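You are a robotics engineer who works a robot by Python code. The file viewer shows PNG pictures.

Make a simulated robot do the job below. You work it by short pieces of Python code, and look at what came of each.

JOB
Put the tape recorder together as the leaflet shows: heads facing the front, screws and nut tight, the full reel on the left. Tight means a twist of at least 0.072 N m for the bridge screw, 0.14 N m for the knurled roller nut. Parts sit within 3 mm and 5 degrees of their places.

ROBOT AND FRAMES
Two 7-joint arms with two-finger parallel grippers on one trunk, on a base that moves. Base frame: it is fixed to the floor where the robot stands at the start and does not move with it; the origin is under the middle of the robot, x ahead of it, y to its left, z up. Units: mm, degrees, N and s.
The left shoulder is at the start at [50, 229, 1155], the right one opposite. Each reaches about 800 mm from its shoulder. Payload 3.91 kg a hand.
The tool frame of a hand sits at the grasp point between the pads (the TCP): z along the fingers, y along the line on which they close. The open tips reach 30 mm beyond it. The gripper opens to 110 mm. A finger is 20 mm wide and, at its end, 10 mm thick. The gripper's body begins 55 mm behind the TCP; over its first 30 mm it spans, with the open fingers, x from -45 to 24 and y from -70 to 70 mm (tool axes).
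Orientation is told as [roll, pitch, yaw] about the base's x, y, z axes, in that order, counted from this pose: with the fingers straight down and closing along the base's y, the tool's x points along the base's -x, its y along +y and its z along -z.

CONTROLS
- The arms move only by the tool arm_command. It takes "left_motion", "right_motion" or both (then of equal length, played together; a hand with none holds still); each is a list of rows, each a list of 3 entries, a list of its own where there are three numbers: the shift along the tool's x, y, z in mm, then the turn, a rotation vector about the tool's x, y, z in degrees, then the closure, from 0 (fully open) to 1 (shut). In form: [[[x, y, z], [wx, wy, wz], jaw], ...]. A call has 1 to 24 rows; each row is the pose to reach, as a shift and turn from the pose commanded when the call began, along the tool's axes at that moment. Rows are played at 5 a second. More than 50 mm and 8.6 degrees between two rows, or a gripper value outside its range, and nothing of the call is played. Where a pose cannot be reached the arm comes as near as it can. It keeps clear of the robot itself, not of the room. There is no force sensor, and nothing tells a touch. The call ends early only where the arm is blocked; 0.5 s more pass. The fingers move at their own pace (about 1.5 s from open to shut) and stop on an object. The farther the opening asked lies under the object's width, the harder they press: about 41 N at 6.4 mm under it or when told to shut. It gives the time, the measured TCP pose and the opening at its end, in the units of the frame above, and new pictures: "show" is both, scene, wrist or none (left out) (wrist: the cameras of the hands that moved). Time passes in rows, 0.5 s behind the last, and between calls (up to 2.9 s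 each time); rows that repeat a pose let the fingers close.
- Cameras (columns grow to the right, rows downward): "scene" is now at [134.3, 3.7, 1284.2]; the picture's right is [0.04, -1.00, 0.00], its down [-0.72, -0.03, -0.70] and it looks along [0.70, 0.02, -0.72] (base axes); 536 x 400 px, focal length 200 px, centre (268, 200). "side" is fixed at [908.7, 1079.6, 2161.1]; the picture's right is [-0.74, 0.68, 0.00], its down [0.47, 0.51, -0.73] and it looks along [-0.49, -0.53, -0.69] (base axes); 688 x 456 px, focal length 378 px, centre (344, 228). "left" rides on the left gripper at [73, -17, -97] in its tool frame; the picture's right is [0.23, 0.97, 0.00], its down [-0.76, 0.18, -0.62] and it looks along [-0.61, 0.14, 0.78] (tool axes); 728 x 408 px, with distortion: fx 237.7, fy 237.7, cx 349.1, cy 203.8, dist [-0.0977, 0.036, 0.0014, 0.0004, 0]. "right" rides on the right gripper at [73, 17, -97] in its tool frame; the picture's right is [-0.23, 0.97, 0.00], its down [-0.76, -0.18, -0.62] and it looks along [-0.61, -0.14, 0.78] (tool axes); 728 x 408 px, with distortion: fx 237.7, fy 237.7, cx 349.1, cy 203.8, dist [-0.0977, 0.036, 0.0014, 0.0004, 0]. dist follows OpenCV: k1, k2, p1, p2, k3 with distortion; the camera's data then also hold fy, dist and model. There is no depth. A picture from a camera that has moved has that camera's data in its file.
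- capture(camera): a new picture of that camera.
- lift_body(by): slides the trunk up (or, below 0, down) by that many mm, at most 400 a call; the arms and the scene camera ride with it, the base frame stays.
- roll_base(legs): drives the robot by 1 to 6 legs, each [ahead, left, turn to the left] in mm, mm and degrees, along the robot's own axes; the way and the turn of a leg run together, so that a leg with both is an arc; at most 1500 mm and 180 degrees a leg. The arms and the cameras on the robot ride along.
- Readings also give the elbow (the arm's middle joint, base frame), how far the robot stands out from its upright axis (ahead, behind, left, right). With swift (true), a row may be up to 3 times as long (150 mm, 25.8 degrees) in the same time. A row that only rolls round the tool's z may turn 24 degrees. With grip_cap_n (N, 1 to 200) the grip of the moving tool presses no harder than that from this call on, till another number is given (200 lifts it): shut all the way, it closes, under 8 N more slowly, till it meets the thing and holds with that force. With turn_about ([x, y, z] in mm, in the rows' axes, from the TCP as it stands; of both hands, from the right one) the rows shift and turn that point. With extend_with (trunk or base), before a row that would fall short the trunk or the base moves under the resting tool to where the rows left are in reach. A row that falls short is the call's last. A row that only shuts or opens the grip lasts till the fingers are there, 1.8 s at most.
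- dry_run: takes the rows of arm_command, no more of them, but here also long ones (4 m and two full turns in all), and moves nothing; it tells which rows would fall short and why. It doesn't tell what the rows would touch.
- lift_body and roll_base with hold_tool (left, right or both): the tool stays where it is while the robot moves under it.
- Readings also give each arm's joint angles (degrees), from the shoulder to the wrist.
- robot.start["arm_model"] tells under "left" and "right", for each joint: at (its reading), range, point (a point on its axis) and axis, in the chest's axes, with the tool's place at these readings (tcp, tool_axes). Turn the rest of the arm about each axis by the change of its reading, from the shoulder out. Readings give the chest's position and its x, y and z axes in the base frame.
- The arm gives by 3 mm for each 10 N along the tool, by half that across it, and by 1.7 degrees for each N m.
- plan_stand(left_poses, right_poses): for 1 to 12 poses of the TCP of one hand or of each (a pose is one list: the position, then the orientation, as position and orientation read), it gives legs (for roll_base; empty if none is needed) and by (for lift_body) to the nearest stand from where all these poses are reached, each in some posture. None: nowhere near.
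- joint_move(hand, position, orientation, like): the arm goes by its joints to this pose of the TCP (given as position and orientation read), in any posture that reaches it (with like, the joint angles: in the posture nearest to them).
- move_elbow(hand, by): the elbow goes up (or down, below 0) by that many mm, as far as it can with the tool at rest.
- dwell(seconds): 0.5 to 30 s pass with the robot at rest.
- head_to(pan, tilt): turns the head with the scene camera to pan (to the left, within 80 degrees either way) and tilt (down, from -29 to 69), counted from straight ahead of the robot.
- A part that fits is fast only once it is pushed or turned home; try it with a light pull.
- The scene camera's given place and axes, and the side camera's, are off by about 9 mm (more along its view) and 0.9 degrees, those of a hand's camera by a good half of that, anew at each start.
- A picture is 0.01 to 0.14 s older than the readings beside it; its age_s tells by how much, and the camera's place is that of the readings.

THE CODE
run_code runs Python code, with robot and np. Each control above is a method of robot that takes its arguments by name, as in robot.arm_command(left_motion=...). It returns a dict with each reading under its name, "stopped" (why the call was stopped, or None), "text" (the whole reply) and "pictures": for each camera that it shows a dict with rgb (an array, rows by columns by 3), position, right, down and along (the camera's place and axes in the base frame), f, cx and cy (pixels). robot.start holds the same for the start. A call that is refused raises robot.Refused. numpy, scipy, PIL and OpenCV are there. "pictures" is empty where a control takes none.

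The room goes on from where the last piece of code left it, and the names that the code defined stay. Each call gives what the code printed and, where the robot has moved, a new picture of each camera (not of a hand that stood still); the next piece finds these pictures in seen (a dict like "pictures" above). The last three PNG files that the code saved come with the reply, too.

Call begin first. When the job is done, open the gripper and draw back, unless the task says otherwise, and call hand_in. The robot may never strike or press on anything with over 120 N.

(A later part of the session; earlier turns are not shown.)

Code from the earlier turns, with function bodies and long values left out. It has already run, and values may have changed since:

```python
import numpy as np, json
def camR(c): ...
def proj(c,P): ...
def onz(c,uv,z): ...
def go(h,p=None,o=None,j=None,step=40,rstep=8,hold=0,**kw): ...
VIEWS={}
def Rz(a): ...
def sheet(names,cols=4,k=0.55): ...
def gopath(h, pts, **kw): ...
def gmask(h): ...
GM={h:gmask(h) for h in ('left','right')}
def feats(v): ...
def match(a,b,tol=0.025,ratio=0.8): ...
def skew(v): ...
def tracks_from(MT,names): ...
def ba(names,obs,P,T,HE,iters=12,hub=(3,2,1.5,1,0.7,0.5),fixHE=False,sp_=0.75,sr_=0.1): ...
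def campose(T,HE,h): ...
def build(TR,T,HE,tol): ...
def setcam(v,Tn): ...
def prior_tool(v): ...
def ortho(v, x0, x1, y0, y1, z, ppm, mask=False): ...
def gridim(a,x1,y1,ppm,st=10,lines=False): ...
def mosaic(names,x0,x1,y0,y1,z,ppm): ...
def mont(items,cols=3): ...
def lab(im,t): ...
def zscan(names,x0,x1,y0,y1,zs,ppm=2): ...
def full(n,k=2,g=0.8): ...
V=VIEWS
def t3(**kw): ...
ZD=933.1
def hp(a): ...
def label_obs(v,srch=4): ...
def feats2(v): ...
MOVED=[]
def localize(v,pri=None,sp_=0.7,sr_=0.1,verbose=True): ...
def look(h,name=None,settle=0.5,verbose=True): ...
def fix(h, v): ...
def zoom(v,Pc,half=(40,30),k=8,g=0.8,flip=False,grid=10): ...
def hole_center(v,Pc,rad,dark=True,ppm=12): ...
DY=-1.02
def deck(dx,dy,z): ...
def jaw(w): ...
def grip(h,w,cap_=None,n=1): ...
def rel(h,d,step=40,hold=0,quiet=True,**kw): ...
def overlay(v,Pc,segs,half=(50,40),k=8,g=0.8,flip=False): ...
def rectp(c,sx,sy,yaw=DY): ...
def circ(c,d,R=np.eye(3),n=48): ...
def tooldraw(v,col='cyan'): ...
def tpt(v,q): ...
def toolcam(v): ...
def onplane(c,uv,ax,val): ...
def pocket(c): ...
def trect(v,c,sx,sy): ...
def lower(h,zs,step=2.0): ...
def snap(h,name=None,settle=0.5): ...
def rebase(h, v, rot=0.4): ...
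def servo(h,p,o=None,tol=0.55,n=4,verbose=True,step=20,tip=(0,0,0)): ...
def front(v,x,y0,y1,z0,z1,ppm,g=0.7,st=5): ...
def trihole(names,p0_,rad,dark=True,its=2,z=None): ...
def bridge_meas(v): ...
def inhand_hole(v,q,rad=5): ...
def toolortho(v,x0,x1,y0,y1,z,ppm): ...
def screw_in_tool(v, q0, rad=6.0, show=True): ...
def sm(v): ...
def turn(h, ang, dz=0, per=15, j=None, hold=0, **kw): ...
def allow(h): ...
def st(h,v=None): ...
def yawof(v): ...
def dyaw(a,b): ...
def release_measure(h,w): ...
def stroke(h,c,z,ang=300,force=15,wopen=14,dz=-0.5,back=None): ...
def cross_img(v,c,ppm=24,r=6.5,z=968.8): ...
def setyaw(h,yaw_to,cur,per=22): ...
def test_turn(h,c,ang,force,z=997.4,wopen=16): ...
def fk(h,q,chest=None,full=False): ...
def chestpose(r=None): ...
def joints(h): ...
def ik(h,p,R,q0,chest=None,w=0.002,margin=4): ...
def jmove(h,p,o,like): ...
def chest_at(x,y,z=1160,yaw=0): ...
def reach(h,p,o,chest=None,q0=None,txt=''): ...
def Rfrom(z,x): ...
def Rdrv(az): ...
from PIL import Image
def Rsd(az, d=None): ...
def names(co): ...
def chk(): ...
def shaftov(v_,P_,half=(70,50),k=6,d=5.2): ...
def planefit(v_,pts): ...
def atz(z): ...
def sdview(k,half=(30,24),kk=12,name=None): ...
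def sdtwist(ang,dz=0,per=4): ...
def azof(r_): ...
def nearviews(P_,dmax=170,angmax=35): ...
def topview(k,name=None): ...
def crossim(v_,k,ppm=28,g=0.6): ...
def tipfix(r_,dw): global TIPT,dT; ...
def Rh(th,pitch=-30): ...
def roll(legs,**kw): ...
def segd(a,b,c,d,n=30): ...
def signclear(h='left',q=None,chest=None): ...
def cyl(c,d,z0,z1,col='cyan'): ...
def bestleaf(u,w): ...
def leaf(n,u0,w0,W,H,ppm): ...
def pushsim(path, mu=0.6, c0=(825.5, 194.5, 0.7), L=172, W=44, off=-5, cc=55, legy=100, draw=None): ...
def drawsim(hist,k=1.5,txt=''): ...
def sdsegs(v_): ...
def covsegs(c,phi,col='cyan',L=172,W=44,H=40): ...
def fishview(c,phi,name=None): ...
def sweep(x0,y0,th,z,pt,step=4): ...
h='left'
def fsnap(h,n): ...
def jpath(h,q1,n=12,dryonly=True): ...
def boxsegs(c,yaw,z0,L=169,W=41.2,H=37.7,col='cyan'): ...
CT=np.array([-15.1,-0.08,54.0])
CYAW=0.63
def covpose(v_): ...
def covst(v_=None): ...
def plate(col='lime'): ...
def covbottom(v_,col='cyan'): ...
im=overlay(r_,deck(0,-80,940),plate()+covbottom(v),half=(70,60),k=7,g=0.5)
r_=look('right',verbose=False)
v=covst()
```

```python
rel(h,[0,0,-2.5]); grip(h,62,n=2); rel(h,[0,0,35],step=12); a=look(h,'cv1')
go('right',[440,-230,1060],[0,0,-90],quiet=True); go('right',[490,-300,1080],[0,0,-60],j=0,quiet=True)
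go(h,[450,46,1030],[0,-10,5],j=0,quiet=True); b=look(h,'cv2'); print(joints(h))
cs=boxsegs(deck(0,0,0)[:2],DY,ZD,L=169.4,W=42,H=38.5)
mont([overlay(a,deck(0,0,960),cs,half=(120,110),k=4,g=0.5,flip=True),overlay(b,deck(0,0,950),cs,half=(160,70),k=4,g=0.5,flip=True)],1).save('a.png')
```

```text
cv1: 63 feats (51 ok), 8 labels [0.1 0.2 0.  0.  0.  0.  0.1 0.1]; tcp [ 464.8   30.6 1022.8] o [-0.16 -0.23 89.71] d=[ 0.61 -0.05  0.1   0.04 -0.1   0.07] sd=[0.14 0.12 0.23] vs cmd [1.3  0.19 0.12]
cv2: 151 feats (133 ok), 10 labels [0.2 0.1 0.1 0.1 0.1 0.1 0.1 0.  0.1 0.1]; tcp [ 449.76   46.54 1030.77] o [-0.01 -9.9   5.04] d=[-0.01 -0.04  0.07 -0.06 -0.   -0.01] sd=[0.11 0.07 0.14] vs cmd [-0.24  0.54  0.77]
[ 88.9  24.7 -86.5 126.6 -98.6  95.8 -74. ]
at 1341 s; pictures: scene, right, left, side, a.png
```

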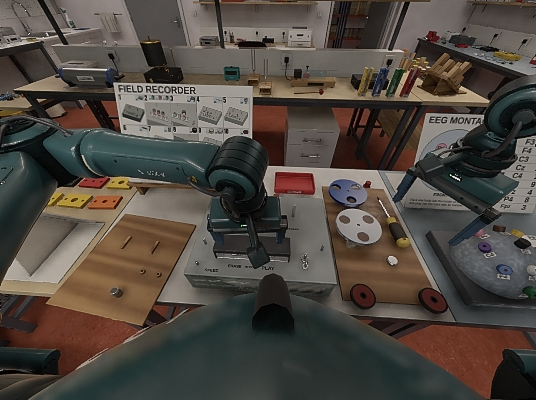

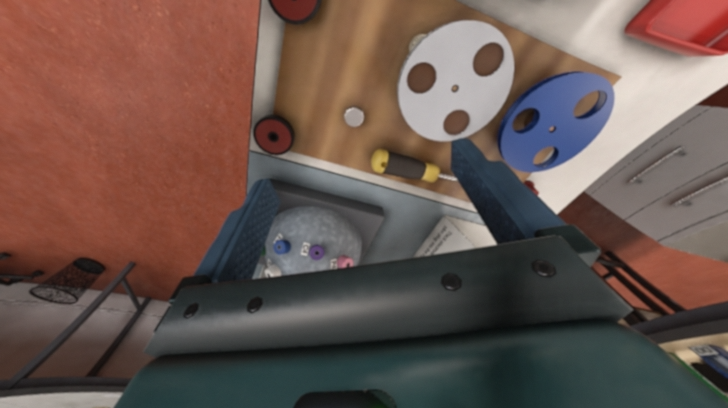

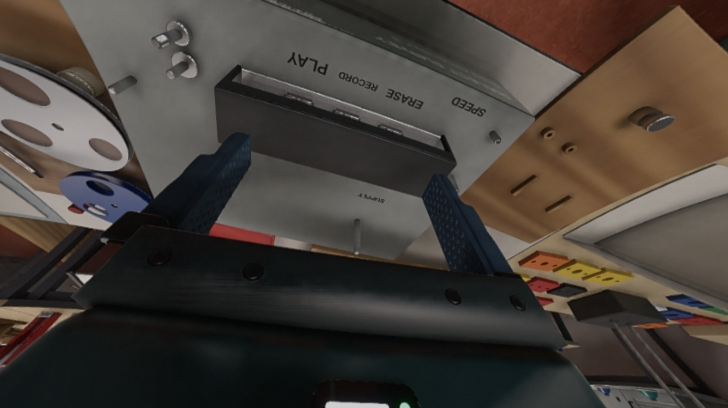

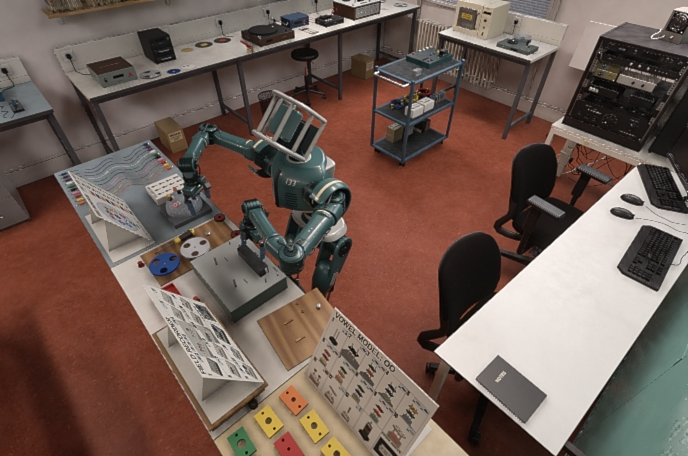

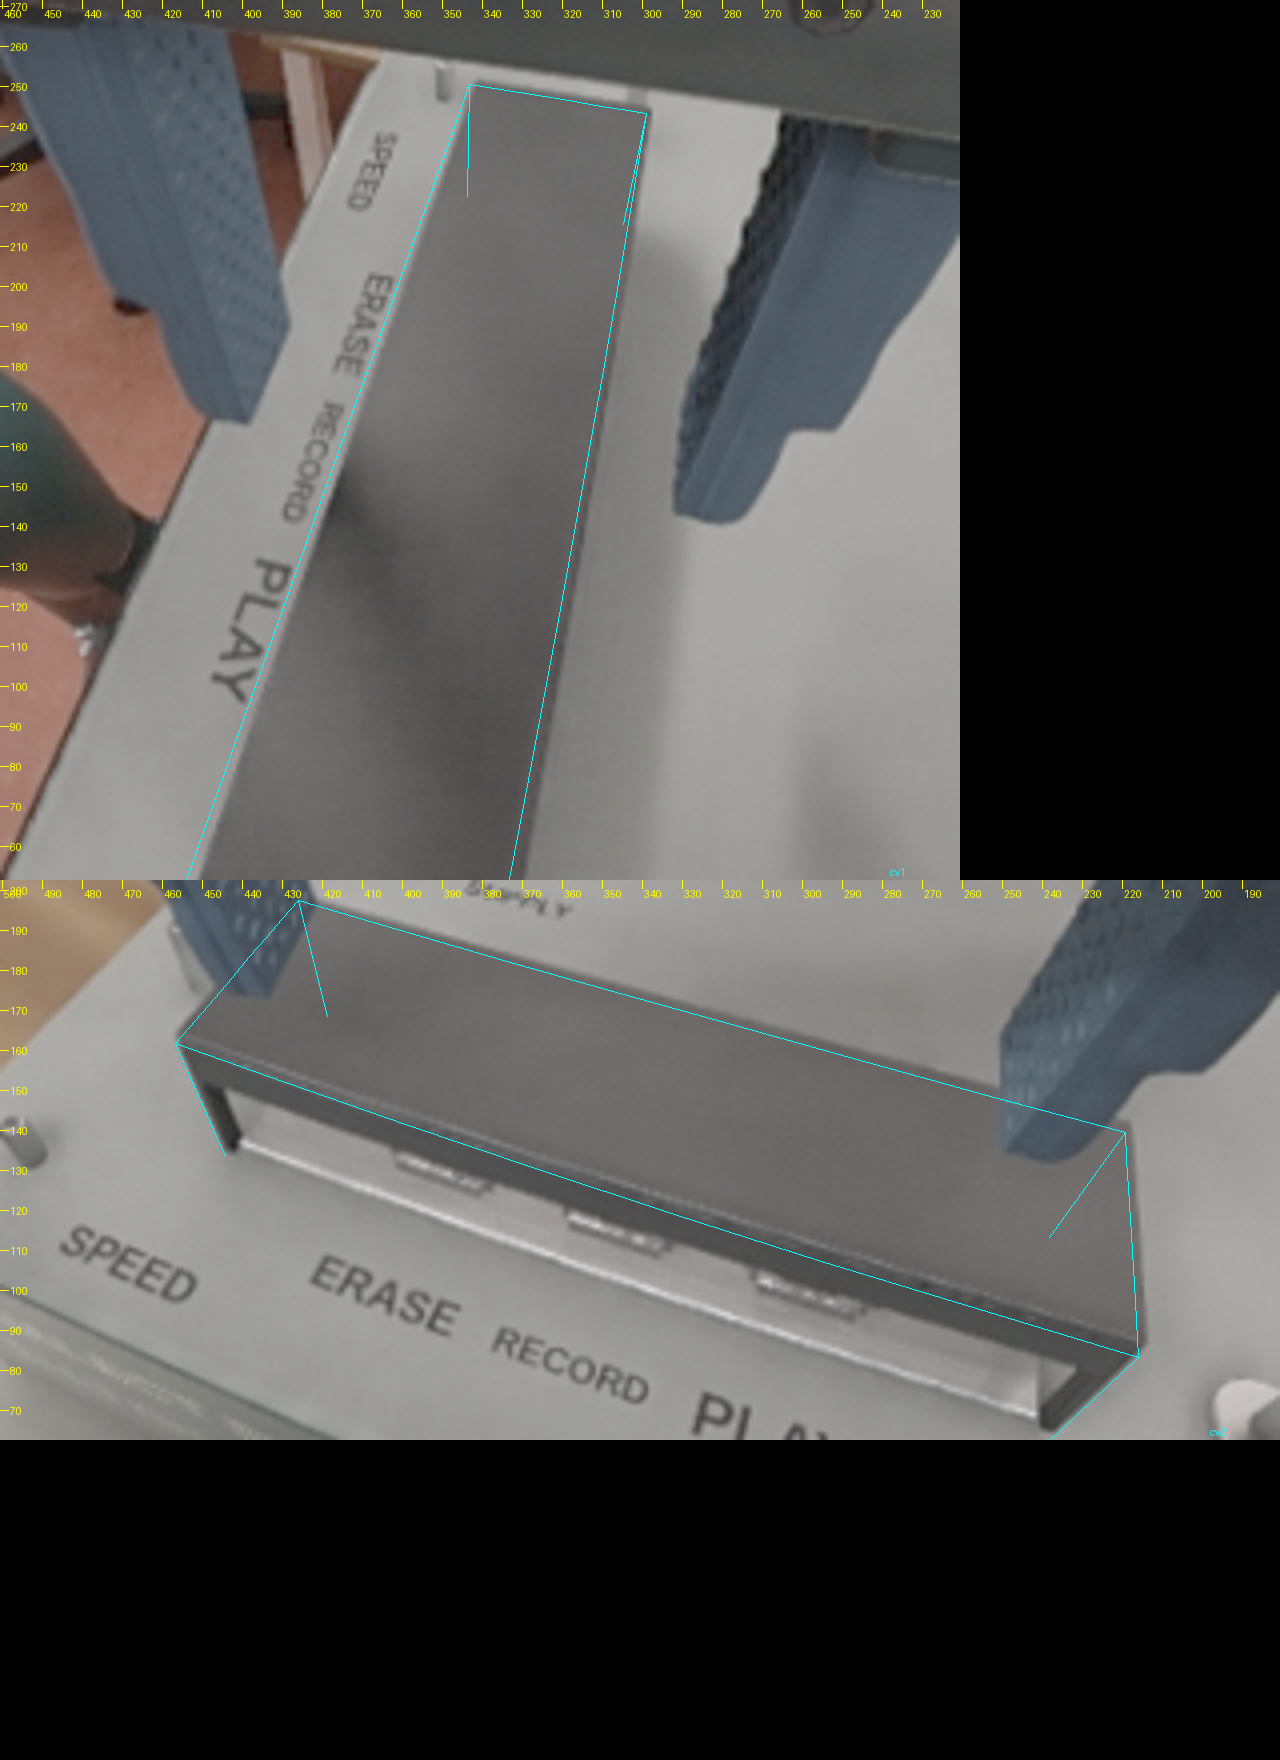

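```python
MOVED.append((np.array([438,-45,934]),np.array([490,135,980])))
go(h,[432,120,1000],[0,-25,5],quiet=True); a=look(h,'cv3'); print(joints(h))
go(h,[432,-20,1000],[0,-25,5],quiet=True); b=look(h,'cv4'); print(joints(h))
mont([front(a,443.8,105,140,928,978,16,g=0.5),front(b,441,-50,-15,928,978,16,g=0.5)],2).save('a.png')
mont([zoom(a,deck(-20,83,950),half=(45,45),k=9,g=0.5,flip=True),zoom(b,deck(-20,-83,950),half=(45,45),k=9,g=0.5,flip=True)],2).save('b.png')
```

```text
EXTRA ['left hand out of reach, approached as far as the arm can: row 3 (row 3: joint 4 at its end (1 is at the shoulder); short by 9.0 mm and 2.0 degrees)']
left t=1342.4 p=[ 433.4  113.3 1004.4] o=[  0.3 -23.5   4.9] open=109.3 err=[ 1.4 -6.7  4.4] rerr=[0.14 1.52 0.02] stop=None
Traceback (most recent call last):
  File "code176", line 2, in <module>
    go(h,[432,120,1000],[0,-25,5],quiet=True); a=look(h,'cv3'); print(joints(h))
    ~~^^^^^^^^^^^^^^^^^^^^^^^^^^^^^^^^^^^^^^^
  File "code3", line 45, in go
    return play(h,w,**kw)
  File "code7", line 15, in play
    rep(h); sync(h); raise RuntimeError('stopped: '+str(r['stopped']))
                     ^^^^^^^^^^^^^^^^^^^^^^^^^^^^^^^^^^^^^^^^^^^^^^^^^
RuntimeError: stopped: None
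at 1342 s; pictures: scene, left, side
```

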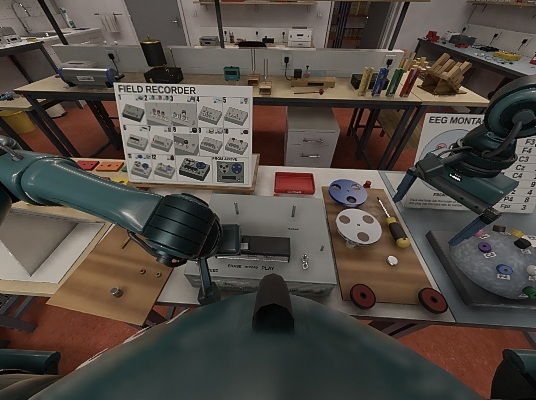

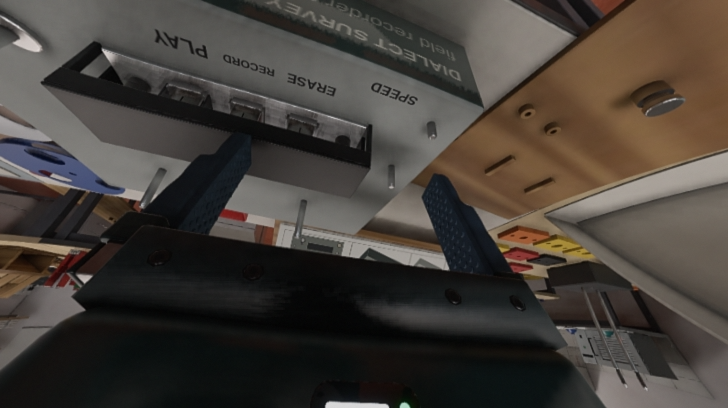

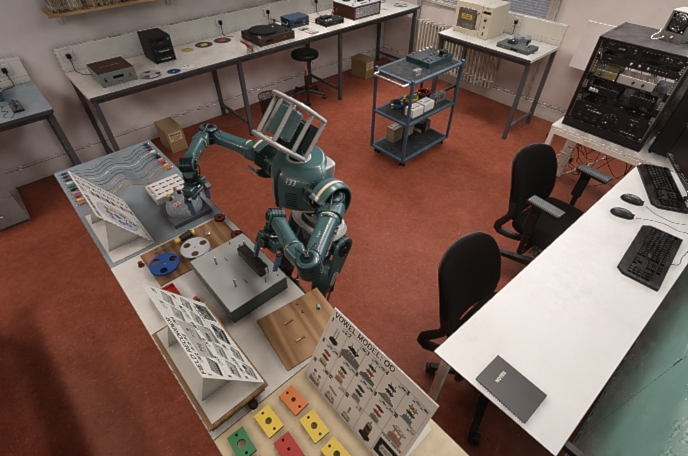

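```python
a=look(h,'cv3')
go(h,[450,60,1030],[0,-12,5],quiet=True); go(h,[455,-20,1018],[0,-18,5],quiet=True); b=look(h,'cv4')
mont([front(a,445,105,140,928,978,16,g=0.5),front(b,442.3,-50,-15,928,978,16,g=0.5)],2).save('a.png')
mont([zoom(a,deck(-20,83,950),half=(40,40),k=10,g=0.5,flip=True),zoom(b,deck(-20,-83,950),half=(40,40),k=10,g=0.5,flip=True)],2).save('b.png')
```

```text
cv3: 78 feats (53 ok), 8 labels [0.1 0.2 0.1 0.  0.1 0.  0.1 0.1]; tcp [ 433.53  112.93 1004.75] o [  0.27 -23.37   4.84] d=[ 0.31 -0.01 -0.47 -0.03  0.02  0.02] sd=[0.12 0.07 0.11] vs cmd [ 0.13 -0.37  0.35]
cv4: 147 feats (124 ok), 10 labels [0.1 0.1 0.1 0.1 0.1 0.1 0.1 0.  0.1 0.1]; tcp [ 455.66  -21.25 1015.41] o [ -0.12 -17.83   5.13] d=[ 0.08  1.14  0.57 -0.06  0.07 -0.02] sd=[0.09 0.08 0.11] vs cmd [ 0.66 -1.25 -2.59]
at 1345 s; pictures: scene, left, side, a.png, b.png
```

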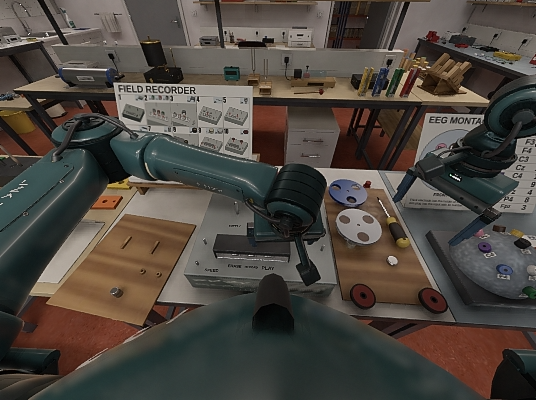

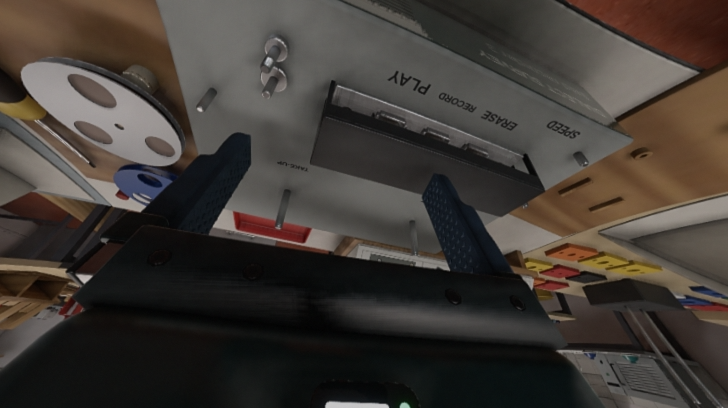

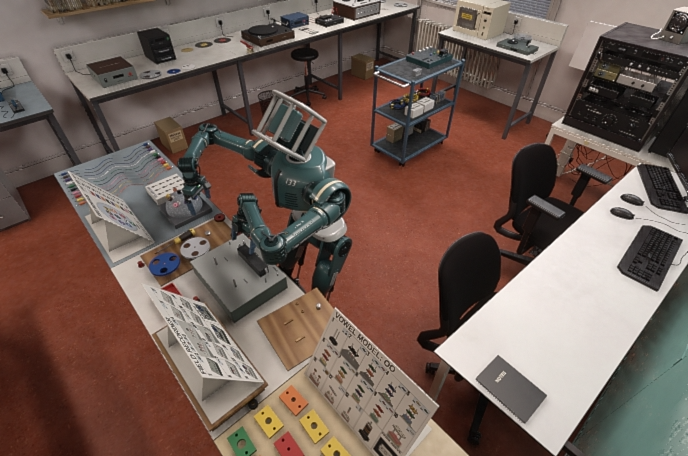

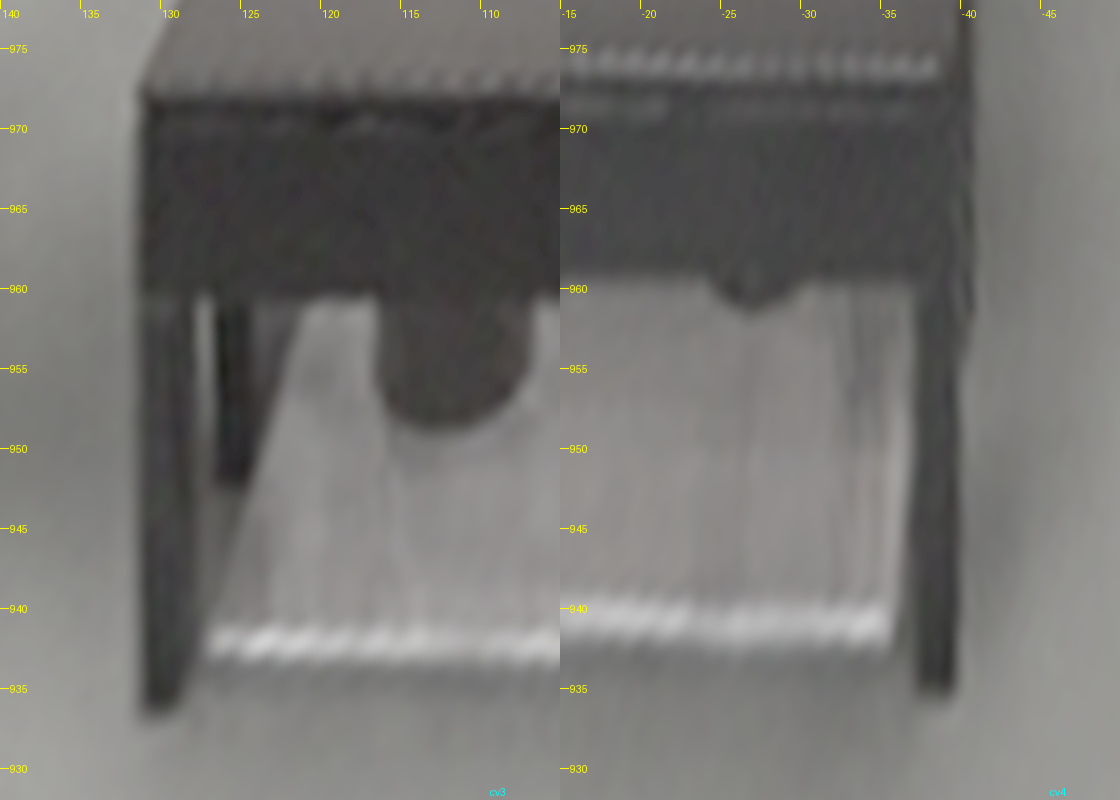

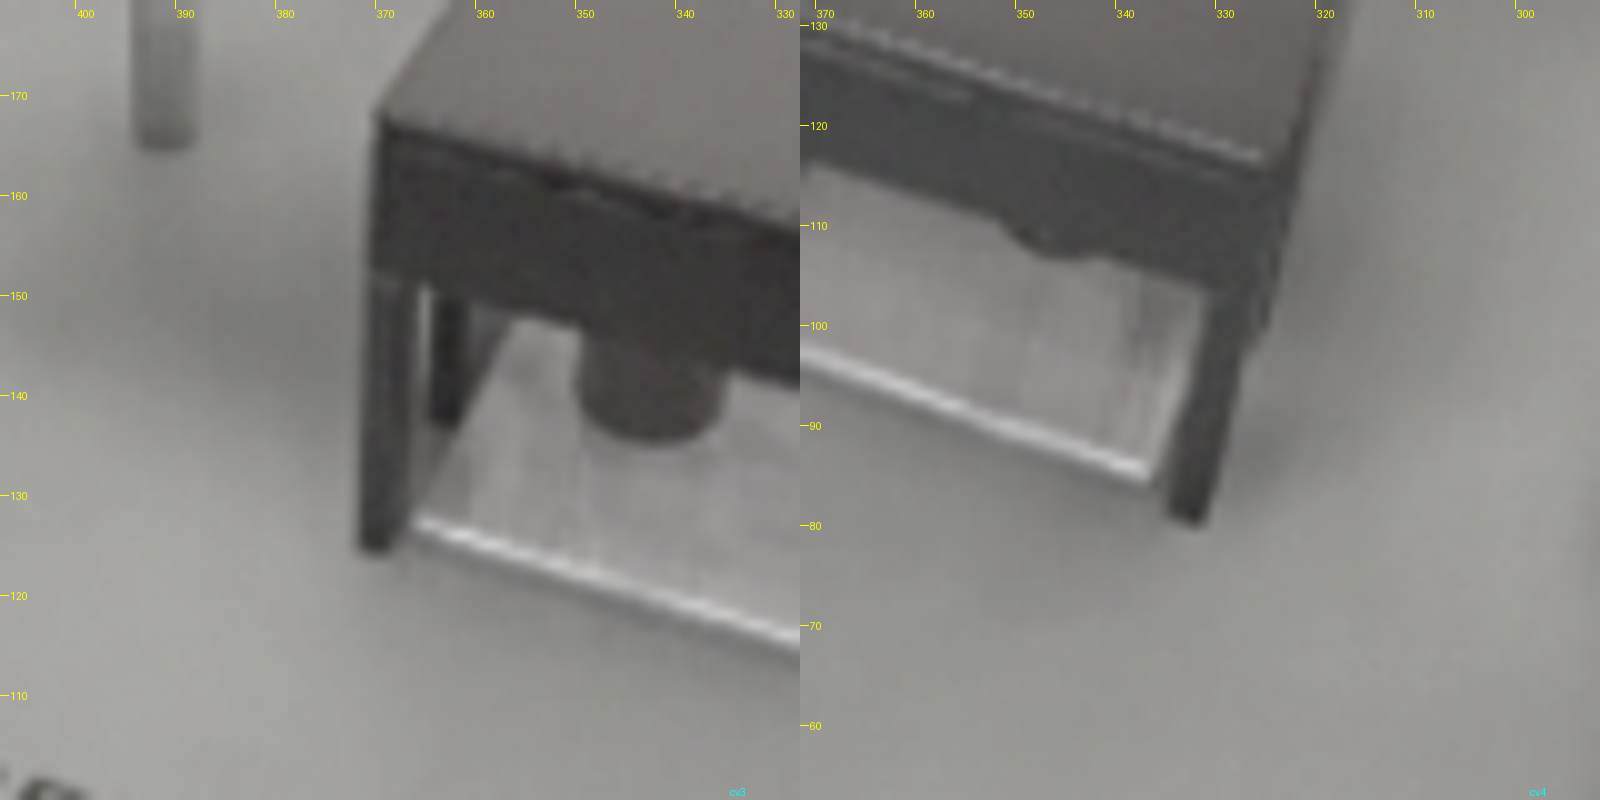

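```python
ZT=850.0
go(h,[470,100,1050],[0,0,30],quiet=True)
PINS={'gL':[483.6,165.2,6,950],'gR':[478.3,-119.6,6,950],'sp':[428.7,169,6,944],'ro':[430,-76,6,955],'ca':[451.5,-76.5,6,955],'sL':[584.3,101.3,8,975],'sR':[581.6,-54.7,8,975]}
def goodviews(P_,n=6,dmax=260,hand='left'):
    out=[]
    for nm,v_ in VIEWS.items():
        if v_.get('hand')!=hand or 'sd' not in v_ or v_['sd'][:3].max()>0.25: continue
        q=camR(v_)@(P_-v_['position']); uv=proj(v_,P_)
        if q[2]<40 or np.linalg.norm(q)>dmax or not(25<uv[0]<700 and 25<uv[1]<235): continue
        if GM[hand][int(uv[1])-14:int(uv[1])+14,int(uv[0])-14:int(uv[0])+14].min()==0: continue
        if v_['open']<100 and 270<uv[0]<420 and uv[1]>120: continue
        d=(v_['position']-P_); out.append((np.linalg.norm(d),nm,d/np.linalg.norm(d)))
    out.sort(key=lambda t:t[0]); sel=[]
    for thr in (0.85,0.93,0.97,0.99):
        for t in out:
            if len(sel)<n and all(t[2]@s[2]<thr for s in sel): sel.append(t)
    return [s[1] for s in sel]
def pinov(k,names=None,half=(24,24),kk=7):
    x_,y_,d_,z_=PINS[k]; names=names or goodviews(np.array([x_,y_,(z_+ZD)/2]))
    return [overlay(V[n],[x_,y_,(z_+ZD)/2],cyl((x_,y_),d_,ZD,z_),half=half,k=kk,g=0.6) for n in names]
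ims=[]
for k in ('gL','gR','sp'):
    l_=pinov(k); ims+=l_+[Image.new('RGB',(10,10))]*(6-len(l_))
mont(ims,6).save('a.png')
```

```text
at 1347 s; pictures: scene, left, side
```

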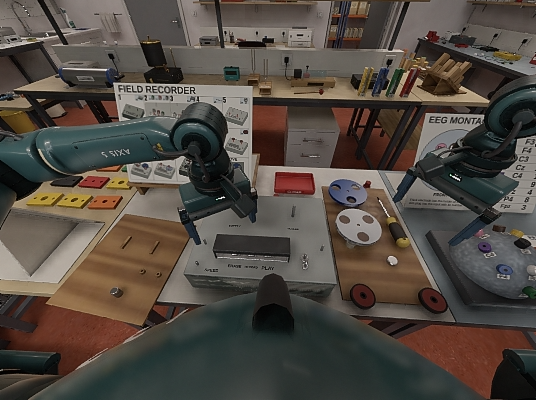

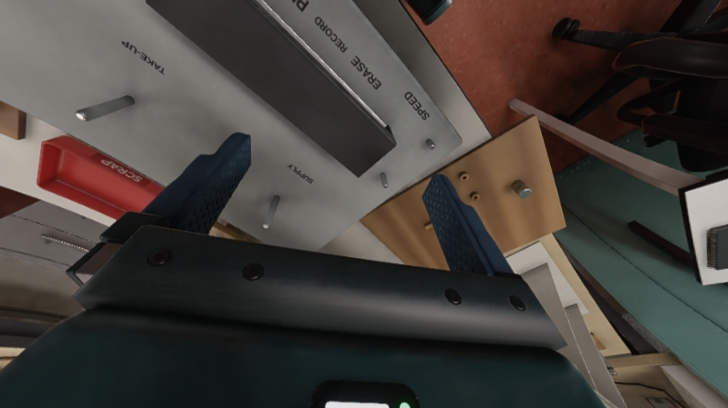

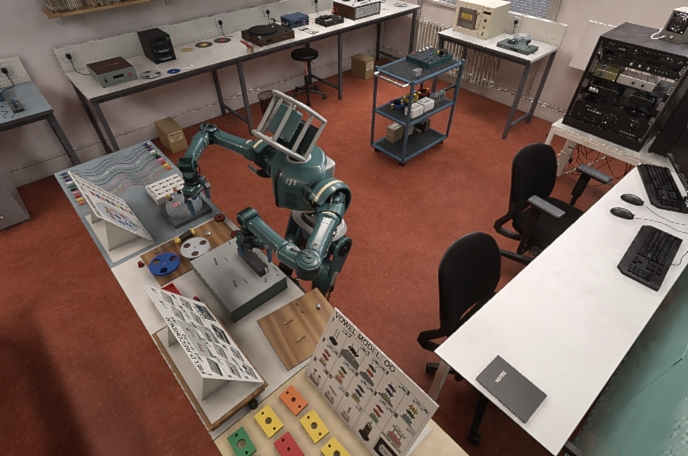

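View /workdir/runs/start0/a.png

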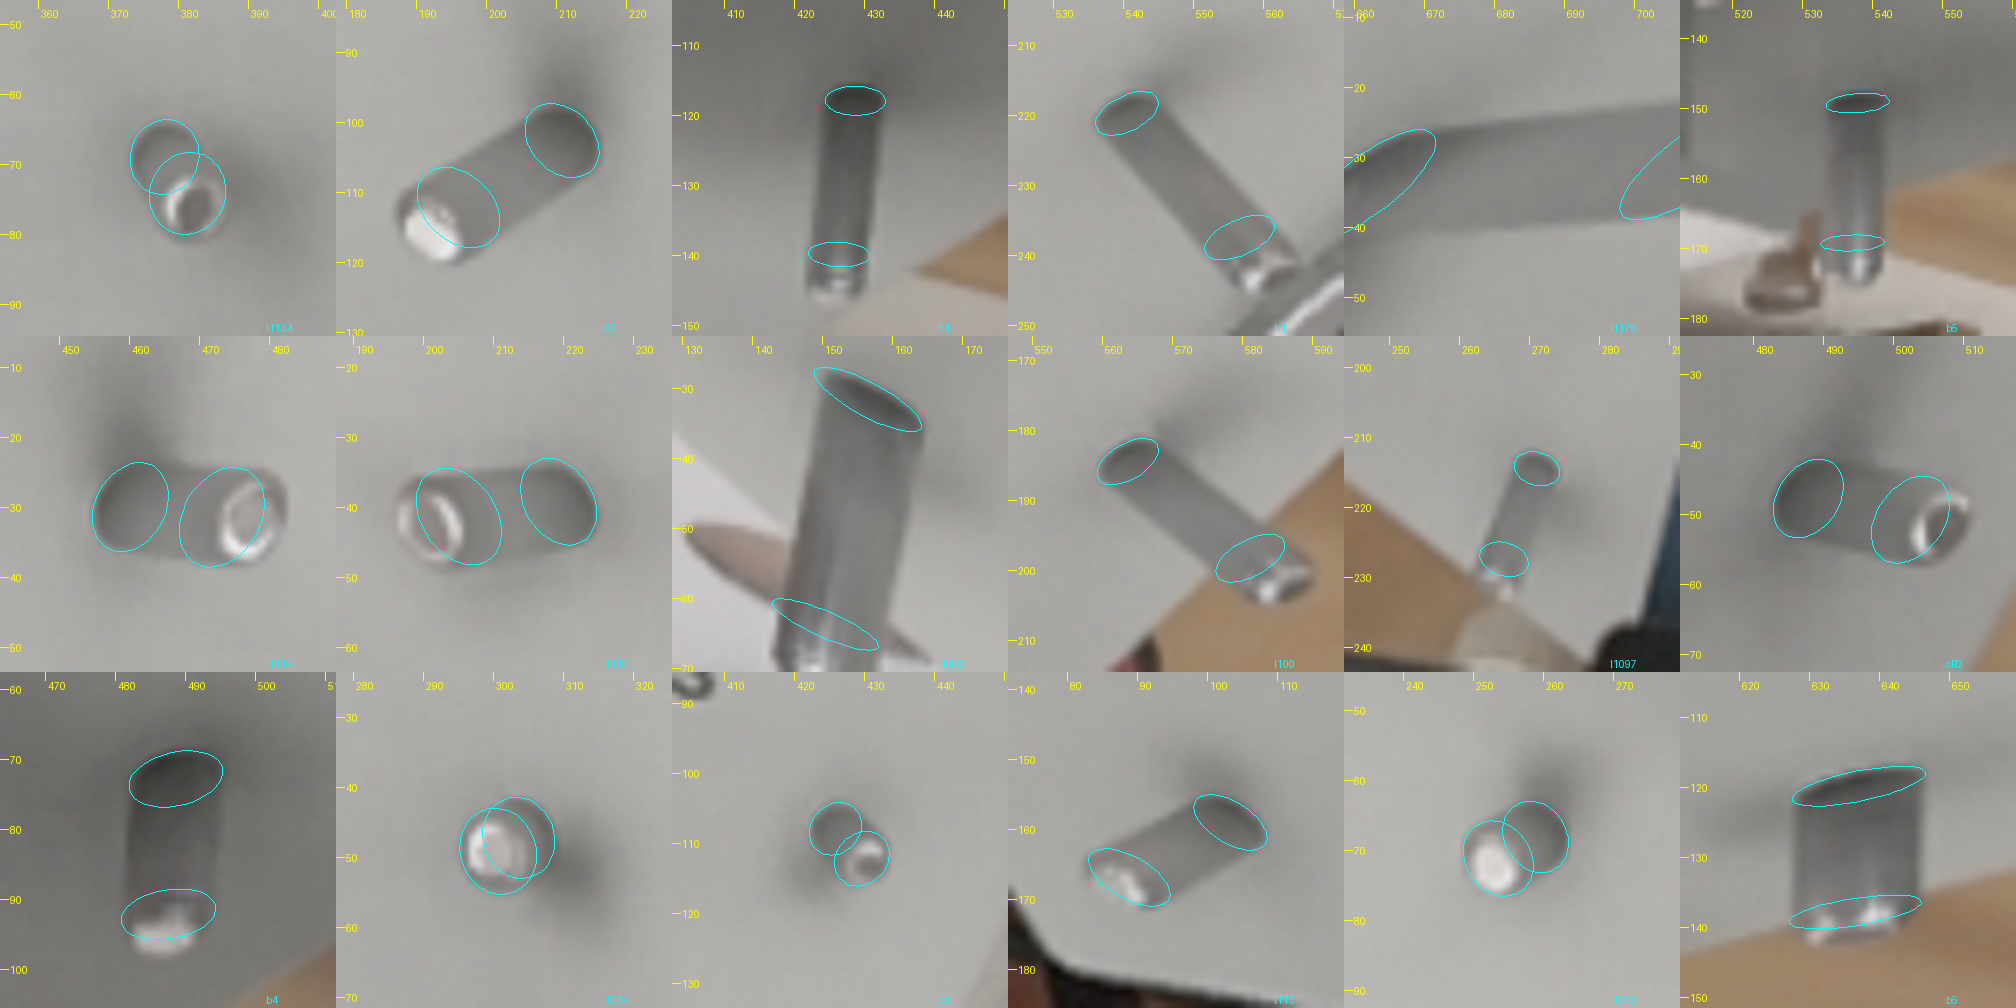

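```python
PINS['gL'][3]=PINS['gR'][3]=954; PINS['sp'][3]=945.2
ims=[]
for k in ('ro','sL','sR'):
    l_=pinov(k,half=(33,33),kk=5); ims+=l_+[Image.new('RGB',(10,10))]*(6-len(l_))
mont(ims,6).save('b.png')
```

```text
at 1347 s; pictures: b.png
```

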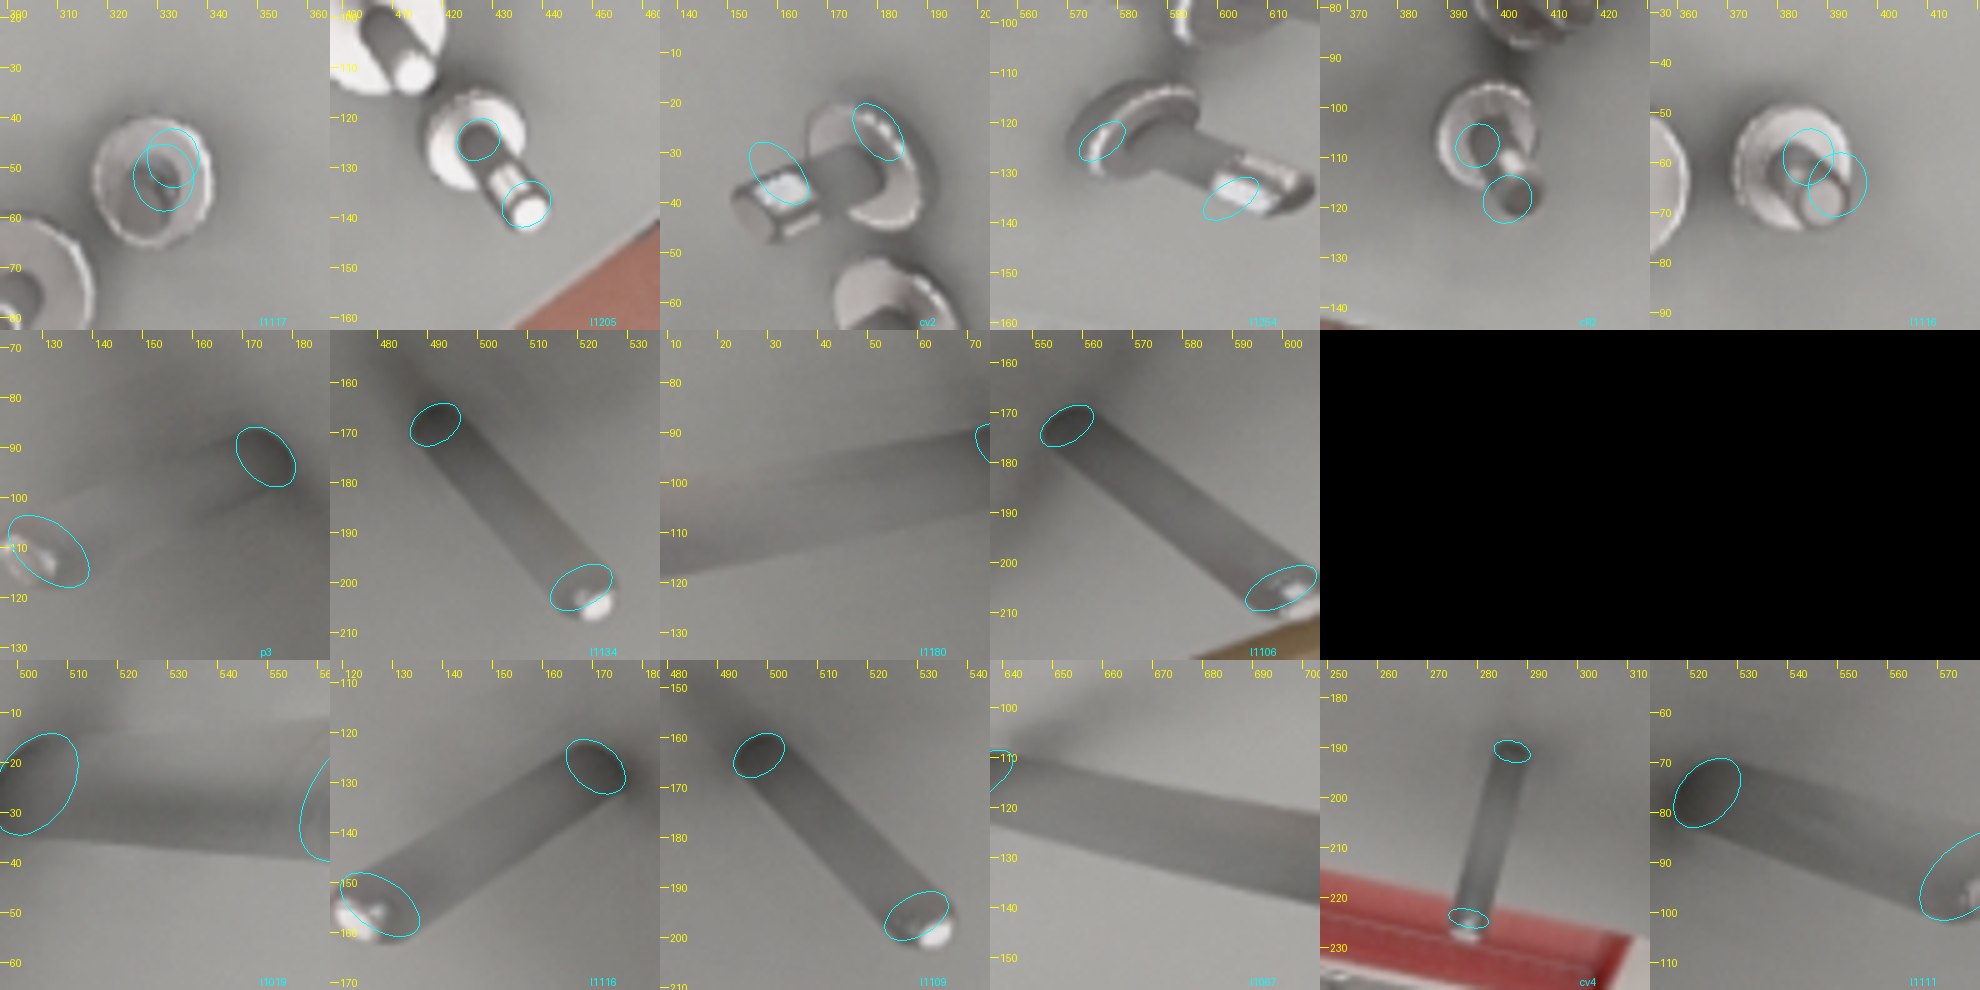

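```python
PINS['sL'][3]=PINS['sR'][3]=978.5
go(h,[520,300,1050],[0,0,70],quiet=True)
roll([[-90,0,0]])
go(h,[400,360,960],[0,0,90],j=jaw(42),quiet=True); a=look(h,'gq1'); print(joints(h),signclear())
go(h,[385,372,935],[0,0,150],quiet=True); b=look(h,'gq2'); print(joints(h),signclear())
G1=np.array([380,370.])
mont([overlay(v_,[*G1,870],cyl(G1,17,857.3,881),half=(45,40),k=8,g=0.6,flip=False) for v_ in (a,b)],2).save('a.png')
```

```text
None ['robot x, y, heading: [28.2, -0.5, 0.5]', 'stands out: [471.0, 295.0, 573.0, 581.0]', 'chest position: [28.4, -0.3, 1205.3]'] []
left t=1349.9 p=[ 429.   299.6 1045.8] o=[-0.3  0.2 70.2] open=109.5 err=[0. 0. 0.] rerr=[0. 0. 0.] stop=None
   [ 83.5  67.1 -76.6 115.3 -88.9  97.5 -62. ] [214.8, 506.0, 1195.6]
right t=1349.9 p=[ 397.7 -299.9 1080.1] o=[ -0.1   0.2 -60.1] open=109.9 err=[0. 0. 0.] rerr=[0. 0. 0.] stop=None
   [107.1  71.7 -96.5 121.5 -80.1  95.6 -69.6] [190.2, -517.2, 1238.7]
gq1: 19 feats (16 ok), 0 labels []; tcp [400.92 359.29 958.99] o [ 0.17  0.1  89.83] d=[ 0.4  -0.08  0.32  0.03 -0.05 -0.06] sd=[0.58 0.53 0.39] vs cmd [ 0.92 -0.71 -1.01]
[ 72.   78.5 -81.2 116.8 -97.   83.8 -51.9] [296, 177, 188]
gq2: 7 feats (6 ok), 0 labels []; tcp [385.25 370.1  935.56] o [  0.37   0.07 149.8 ] d=[-0.1  -0.14 -0.06 -0.01  0.04  0.02] sd=[0.46 0.59 0.57] vs cmd [ 0.25 -1.9   0.56]
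[ 66.2  81.2 -80.1 117.8 -99.3  79.6   6.7] [310, 176, 182]
at 1356 s; pictures: scene, right, left, side, a.png
```

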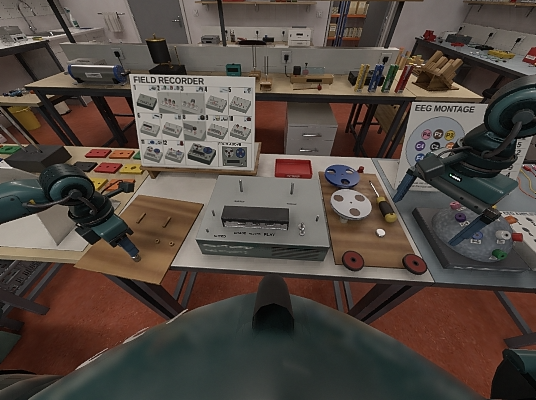

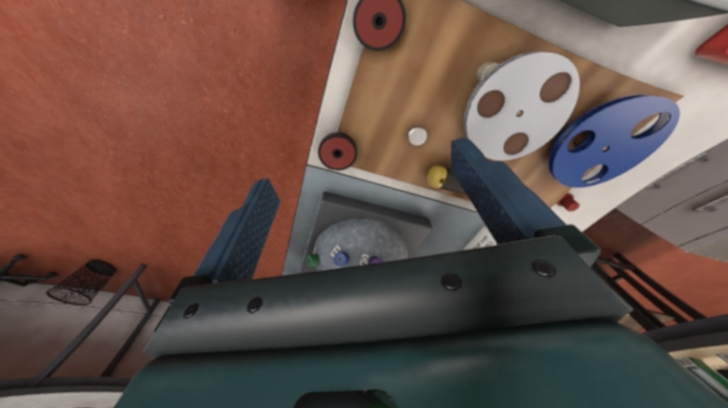

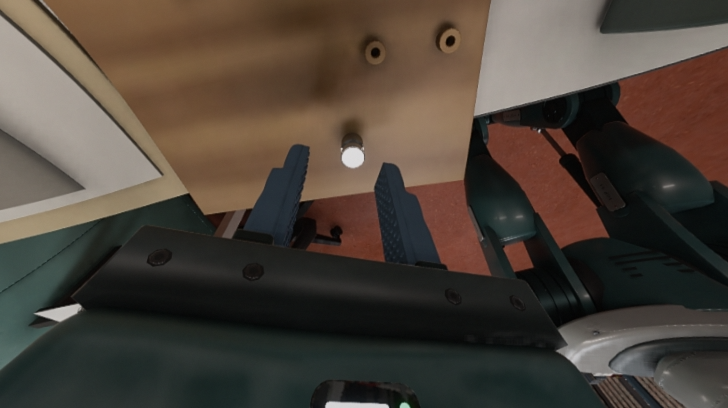

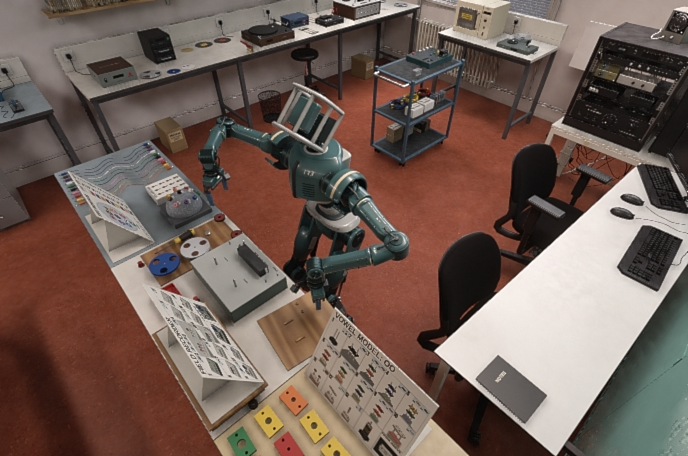

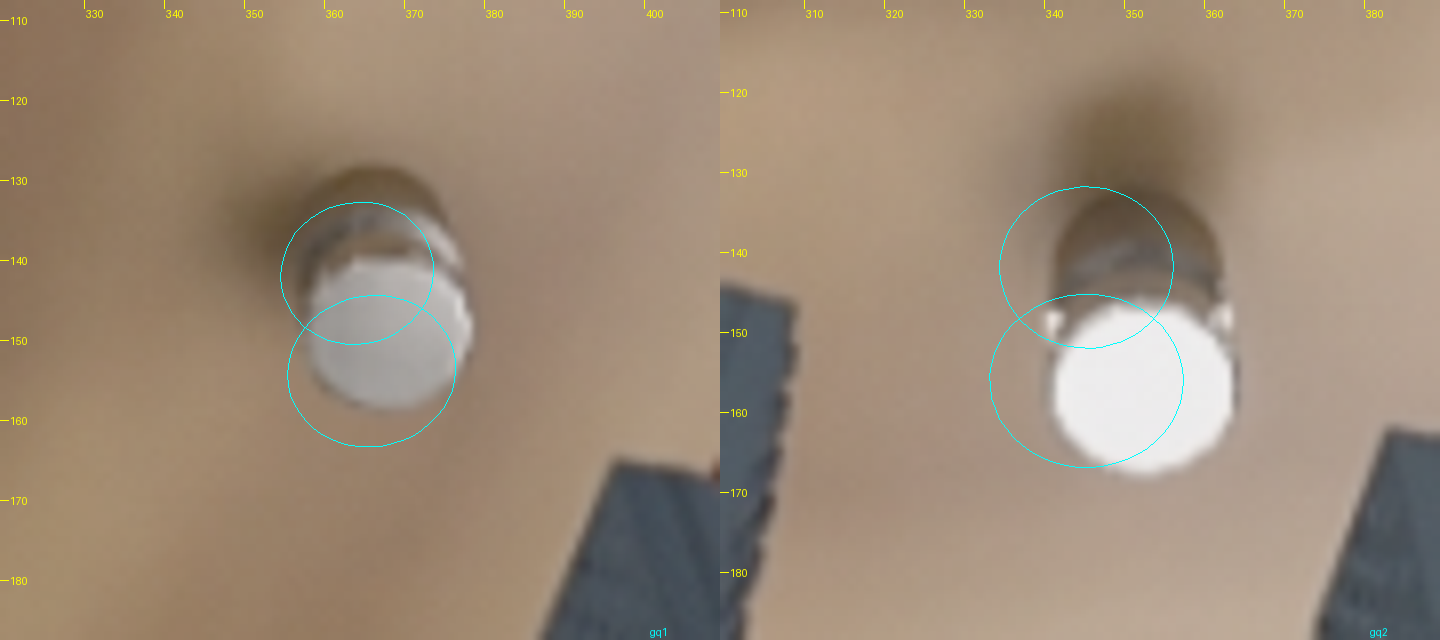

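```python
P_,e=t3(gq1=(368.2,148.8),gq2=(352.4,156.6)); print(P_,e,onz(V['gq2'],(352.4,156.6),881.3))
G1=onz(V['gq2'],(352.4,156.6),881.3)[:2]
v=servo(h,[G1[0],G1[1],918],[0,0,90],n=3)
ims=[overlay(v,[*G1,870],cyl(G1,17,857.3,881.3),half=(45,40),k=7,g=0.6)]
rel(h,[0,0,-24],step=8); grip(h,0,20,n=3); v1=st(h)
rel(h,[0,0,30],step=10); v2=st(h)
zt=v1['T'][0][2]-881.3; print(zt)
ims+=[toolortho(v2,-20,25,-20,20,zt,13)]
mont(ims,2).save('a.png')
```

```text
[379.45 364.83 882.32] [0.46 0.46] [378.53 365.27 881.3 ]
 l1392 err [ 1.31 -0.8   0.51] rerr [-0.04  0.25 -0.07] sd [0.68 0.68 0.69] open 42.8
 l1393 err [-0.16 -0.12 -0.05] rerr [-0.01  0.25 -0.03] sd [0.68 0.68 0.68] open 42.8
 l1394 yaw 90.0 cmdz 894.0 tcp [378.15 365.08 893.98] d [-0.22 -0.06  0.03] rerr [-0.01  0.24 -0.02] open 16.2 sd [0.68 0.06]
 l1395 yaw 90.0 cmdz 924.0 tcp [376.88 364.36 924.32] d [-1.49 -0.78  0.37] rerr [0.04 0.24 0.01] open 16.2 sd [0.6  0.06]
12.67969245361246
at 1364 s; pictures: scene, left, side, a.png
```

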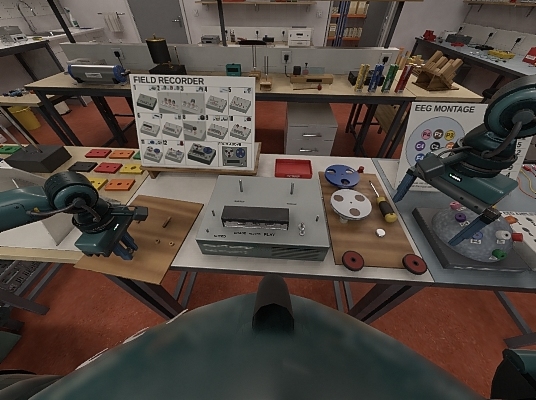

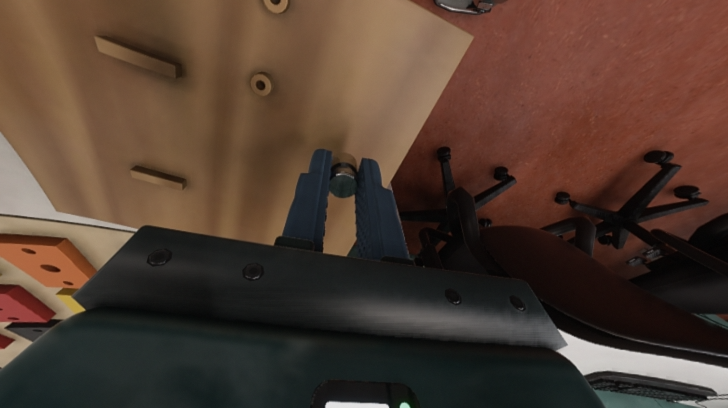

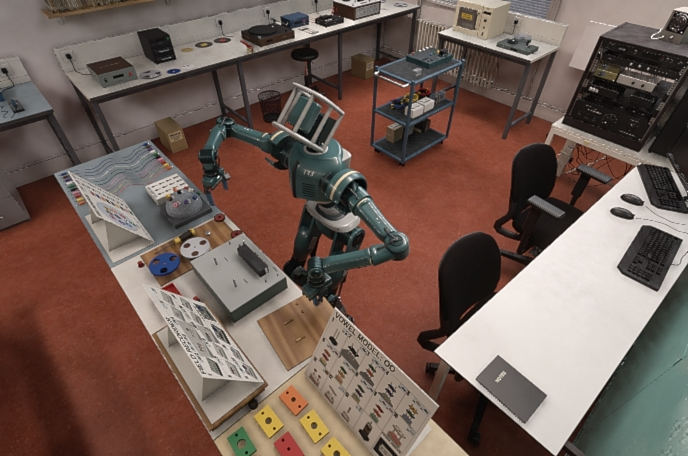

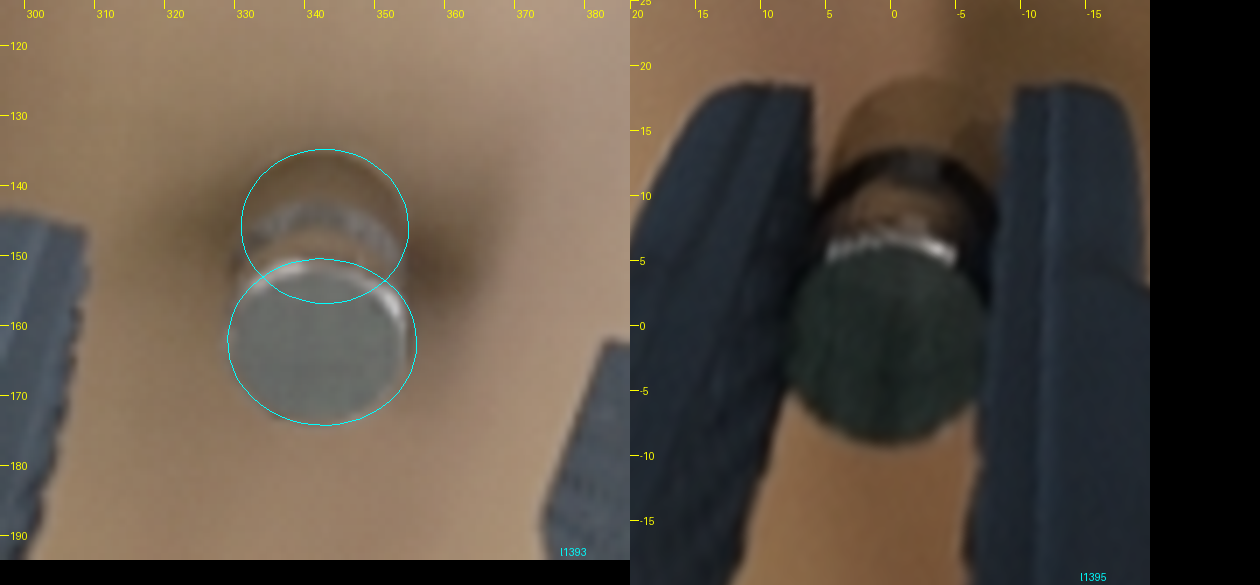

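```python
go(h,[400,330,1010],quiet=True); go(h,[530,165,1010],quiet=True)
v=servo(h,[530,165,974],[0,0,90],n=2)
v=lower(h,[972,971,970,969,968])
rel(h,[0,0,6]); v=st(h); toolortho(v,-20,25,-20,20,12.7,13).save('a.png')
```

```text
l1396 err [-0.16 -0.5   1.9 ] rerr [-0.03  0.21 -0.06] sd [0.09 0.07 0.28] open 16.2
 l1397 err [-0.14 -0.44 -0.25] rerr [-0.04  0.18 -0.02] sd [0.09 0.07 0.27] open 16.2
 l1398 cmd z 972: tcp [529.9  164.46 972.24] d [ 0.04 -0.1   0.24] rerr [-0.02  0.16 -0.02] open 16.2
 l1399 cmd z 971: tcp [529.87 164.39 971.13] d [ 0.01 -0.17  0.13] rerr [0.   0.18 0.03] open 16.2
 l1400 cmd z 970: tcp [529.99 164.39 970.09] d [ 0.13 -0.17  0.09] rerr [-0.01  0.22 -0.05] open 16.2
 l1401 cmd z 969: tcp [530.02 164.32 970.08] d [ 0.16 -0.24  1.08] rerr [-0.02  0.16 -0.05] open 16.2
 l1402 cmd z 968: tcp [530.   164.31 970.04] d [ 0.14 -0.25  2.04] rerr [ 0.    0.13 -0.04] open 16.2
 l1403 yaw 90.0 cmdz 974.0 tcp [529.93 165.4  973.15] d [ 0.07  0.84 -0.85] rerr [ 0.03  0.21 -0.01] open 16.2 sd [0.27 0.05]
at 1375 s; pictures: scene, left, side, a.png
```

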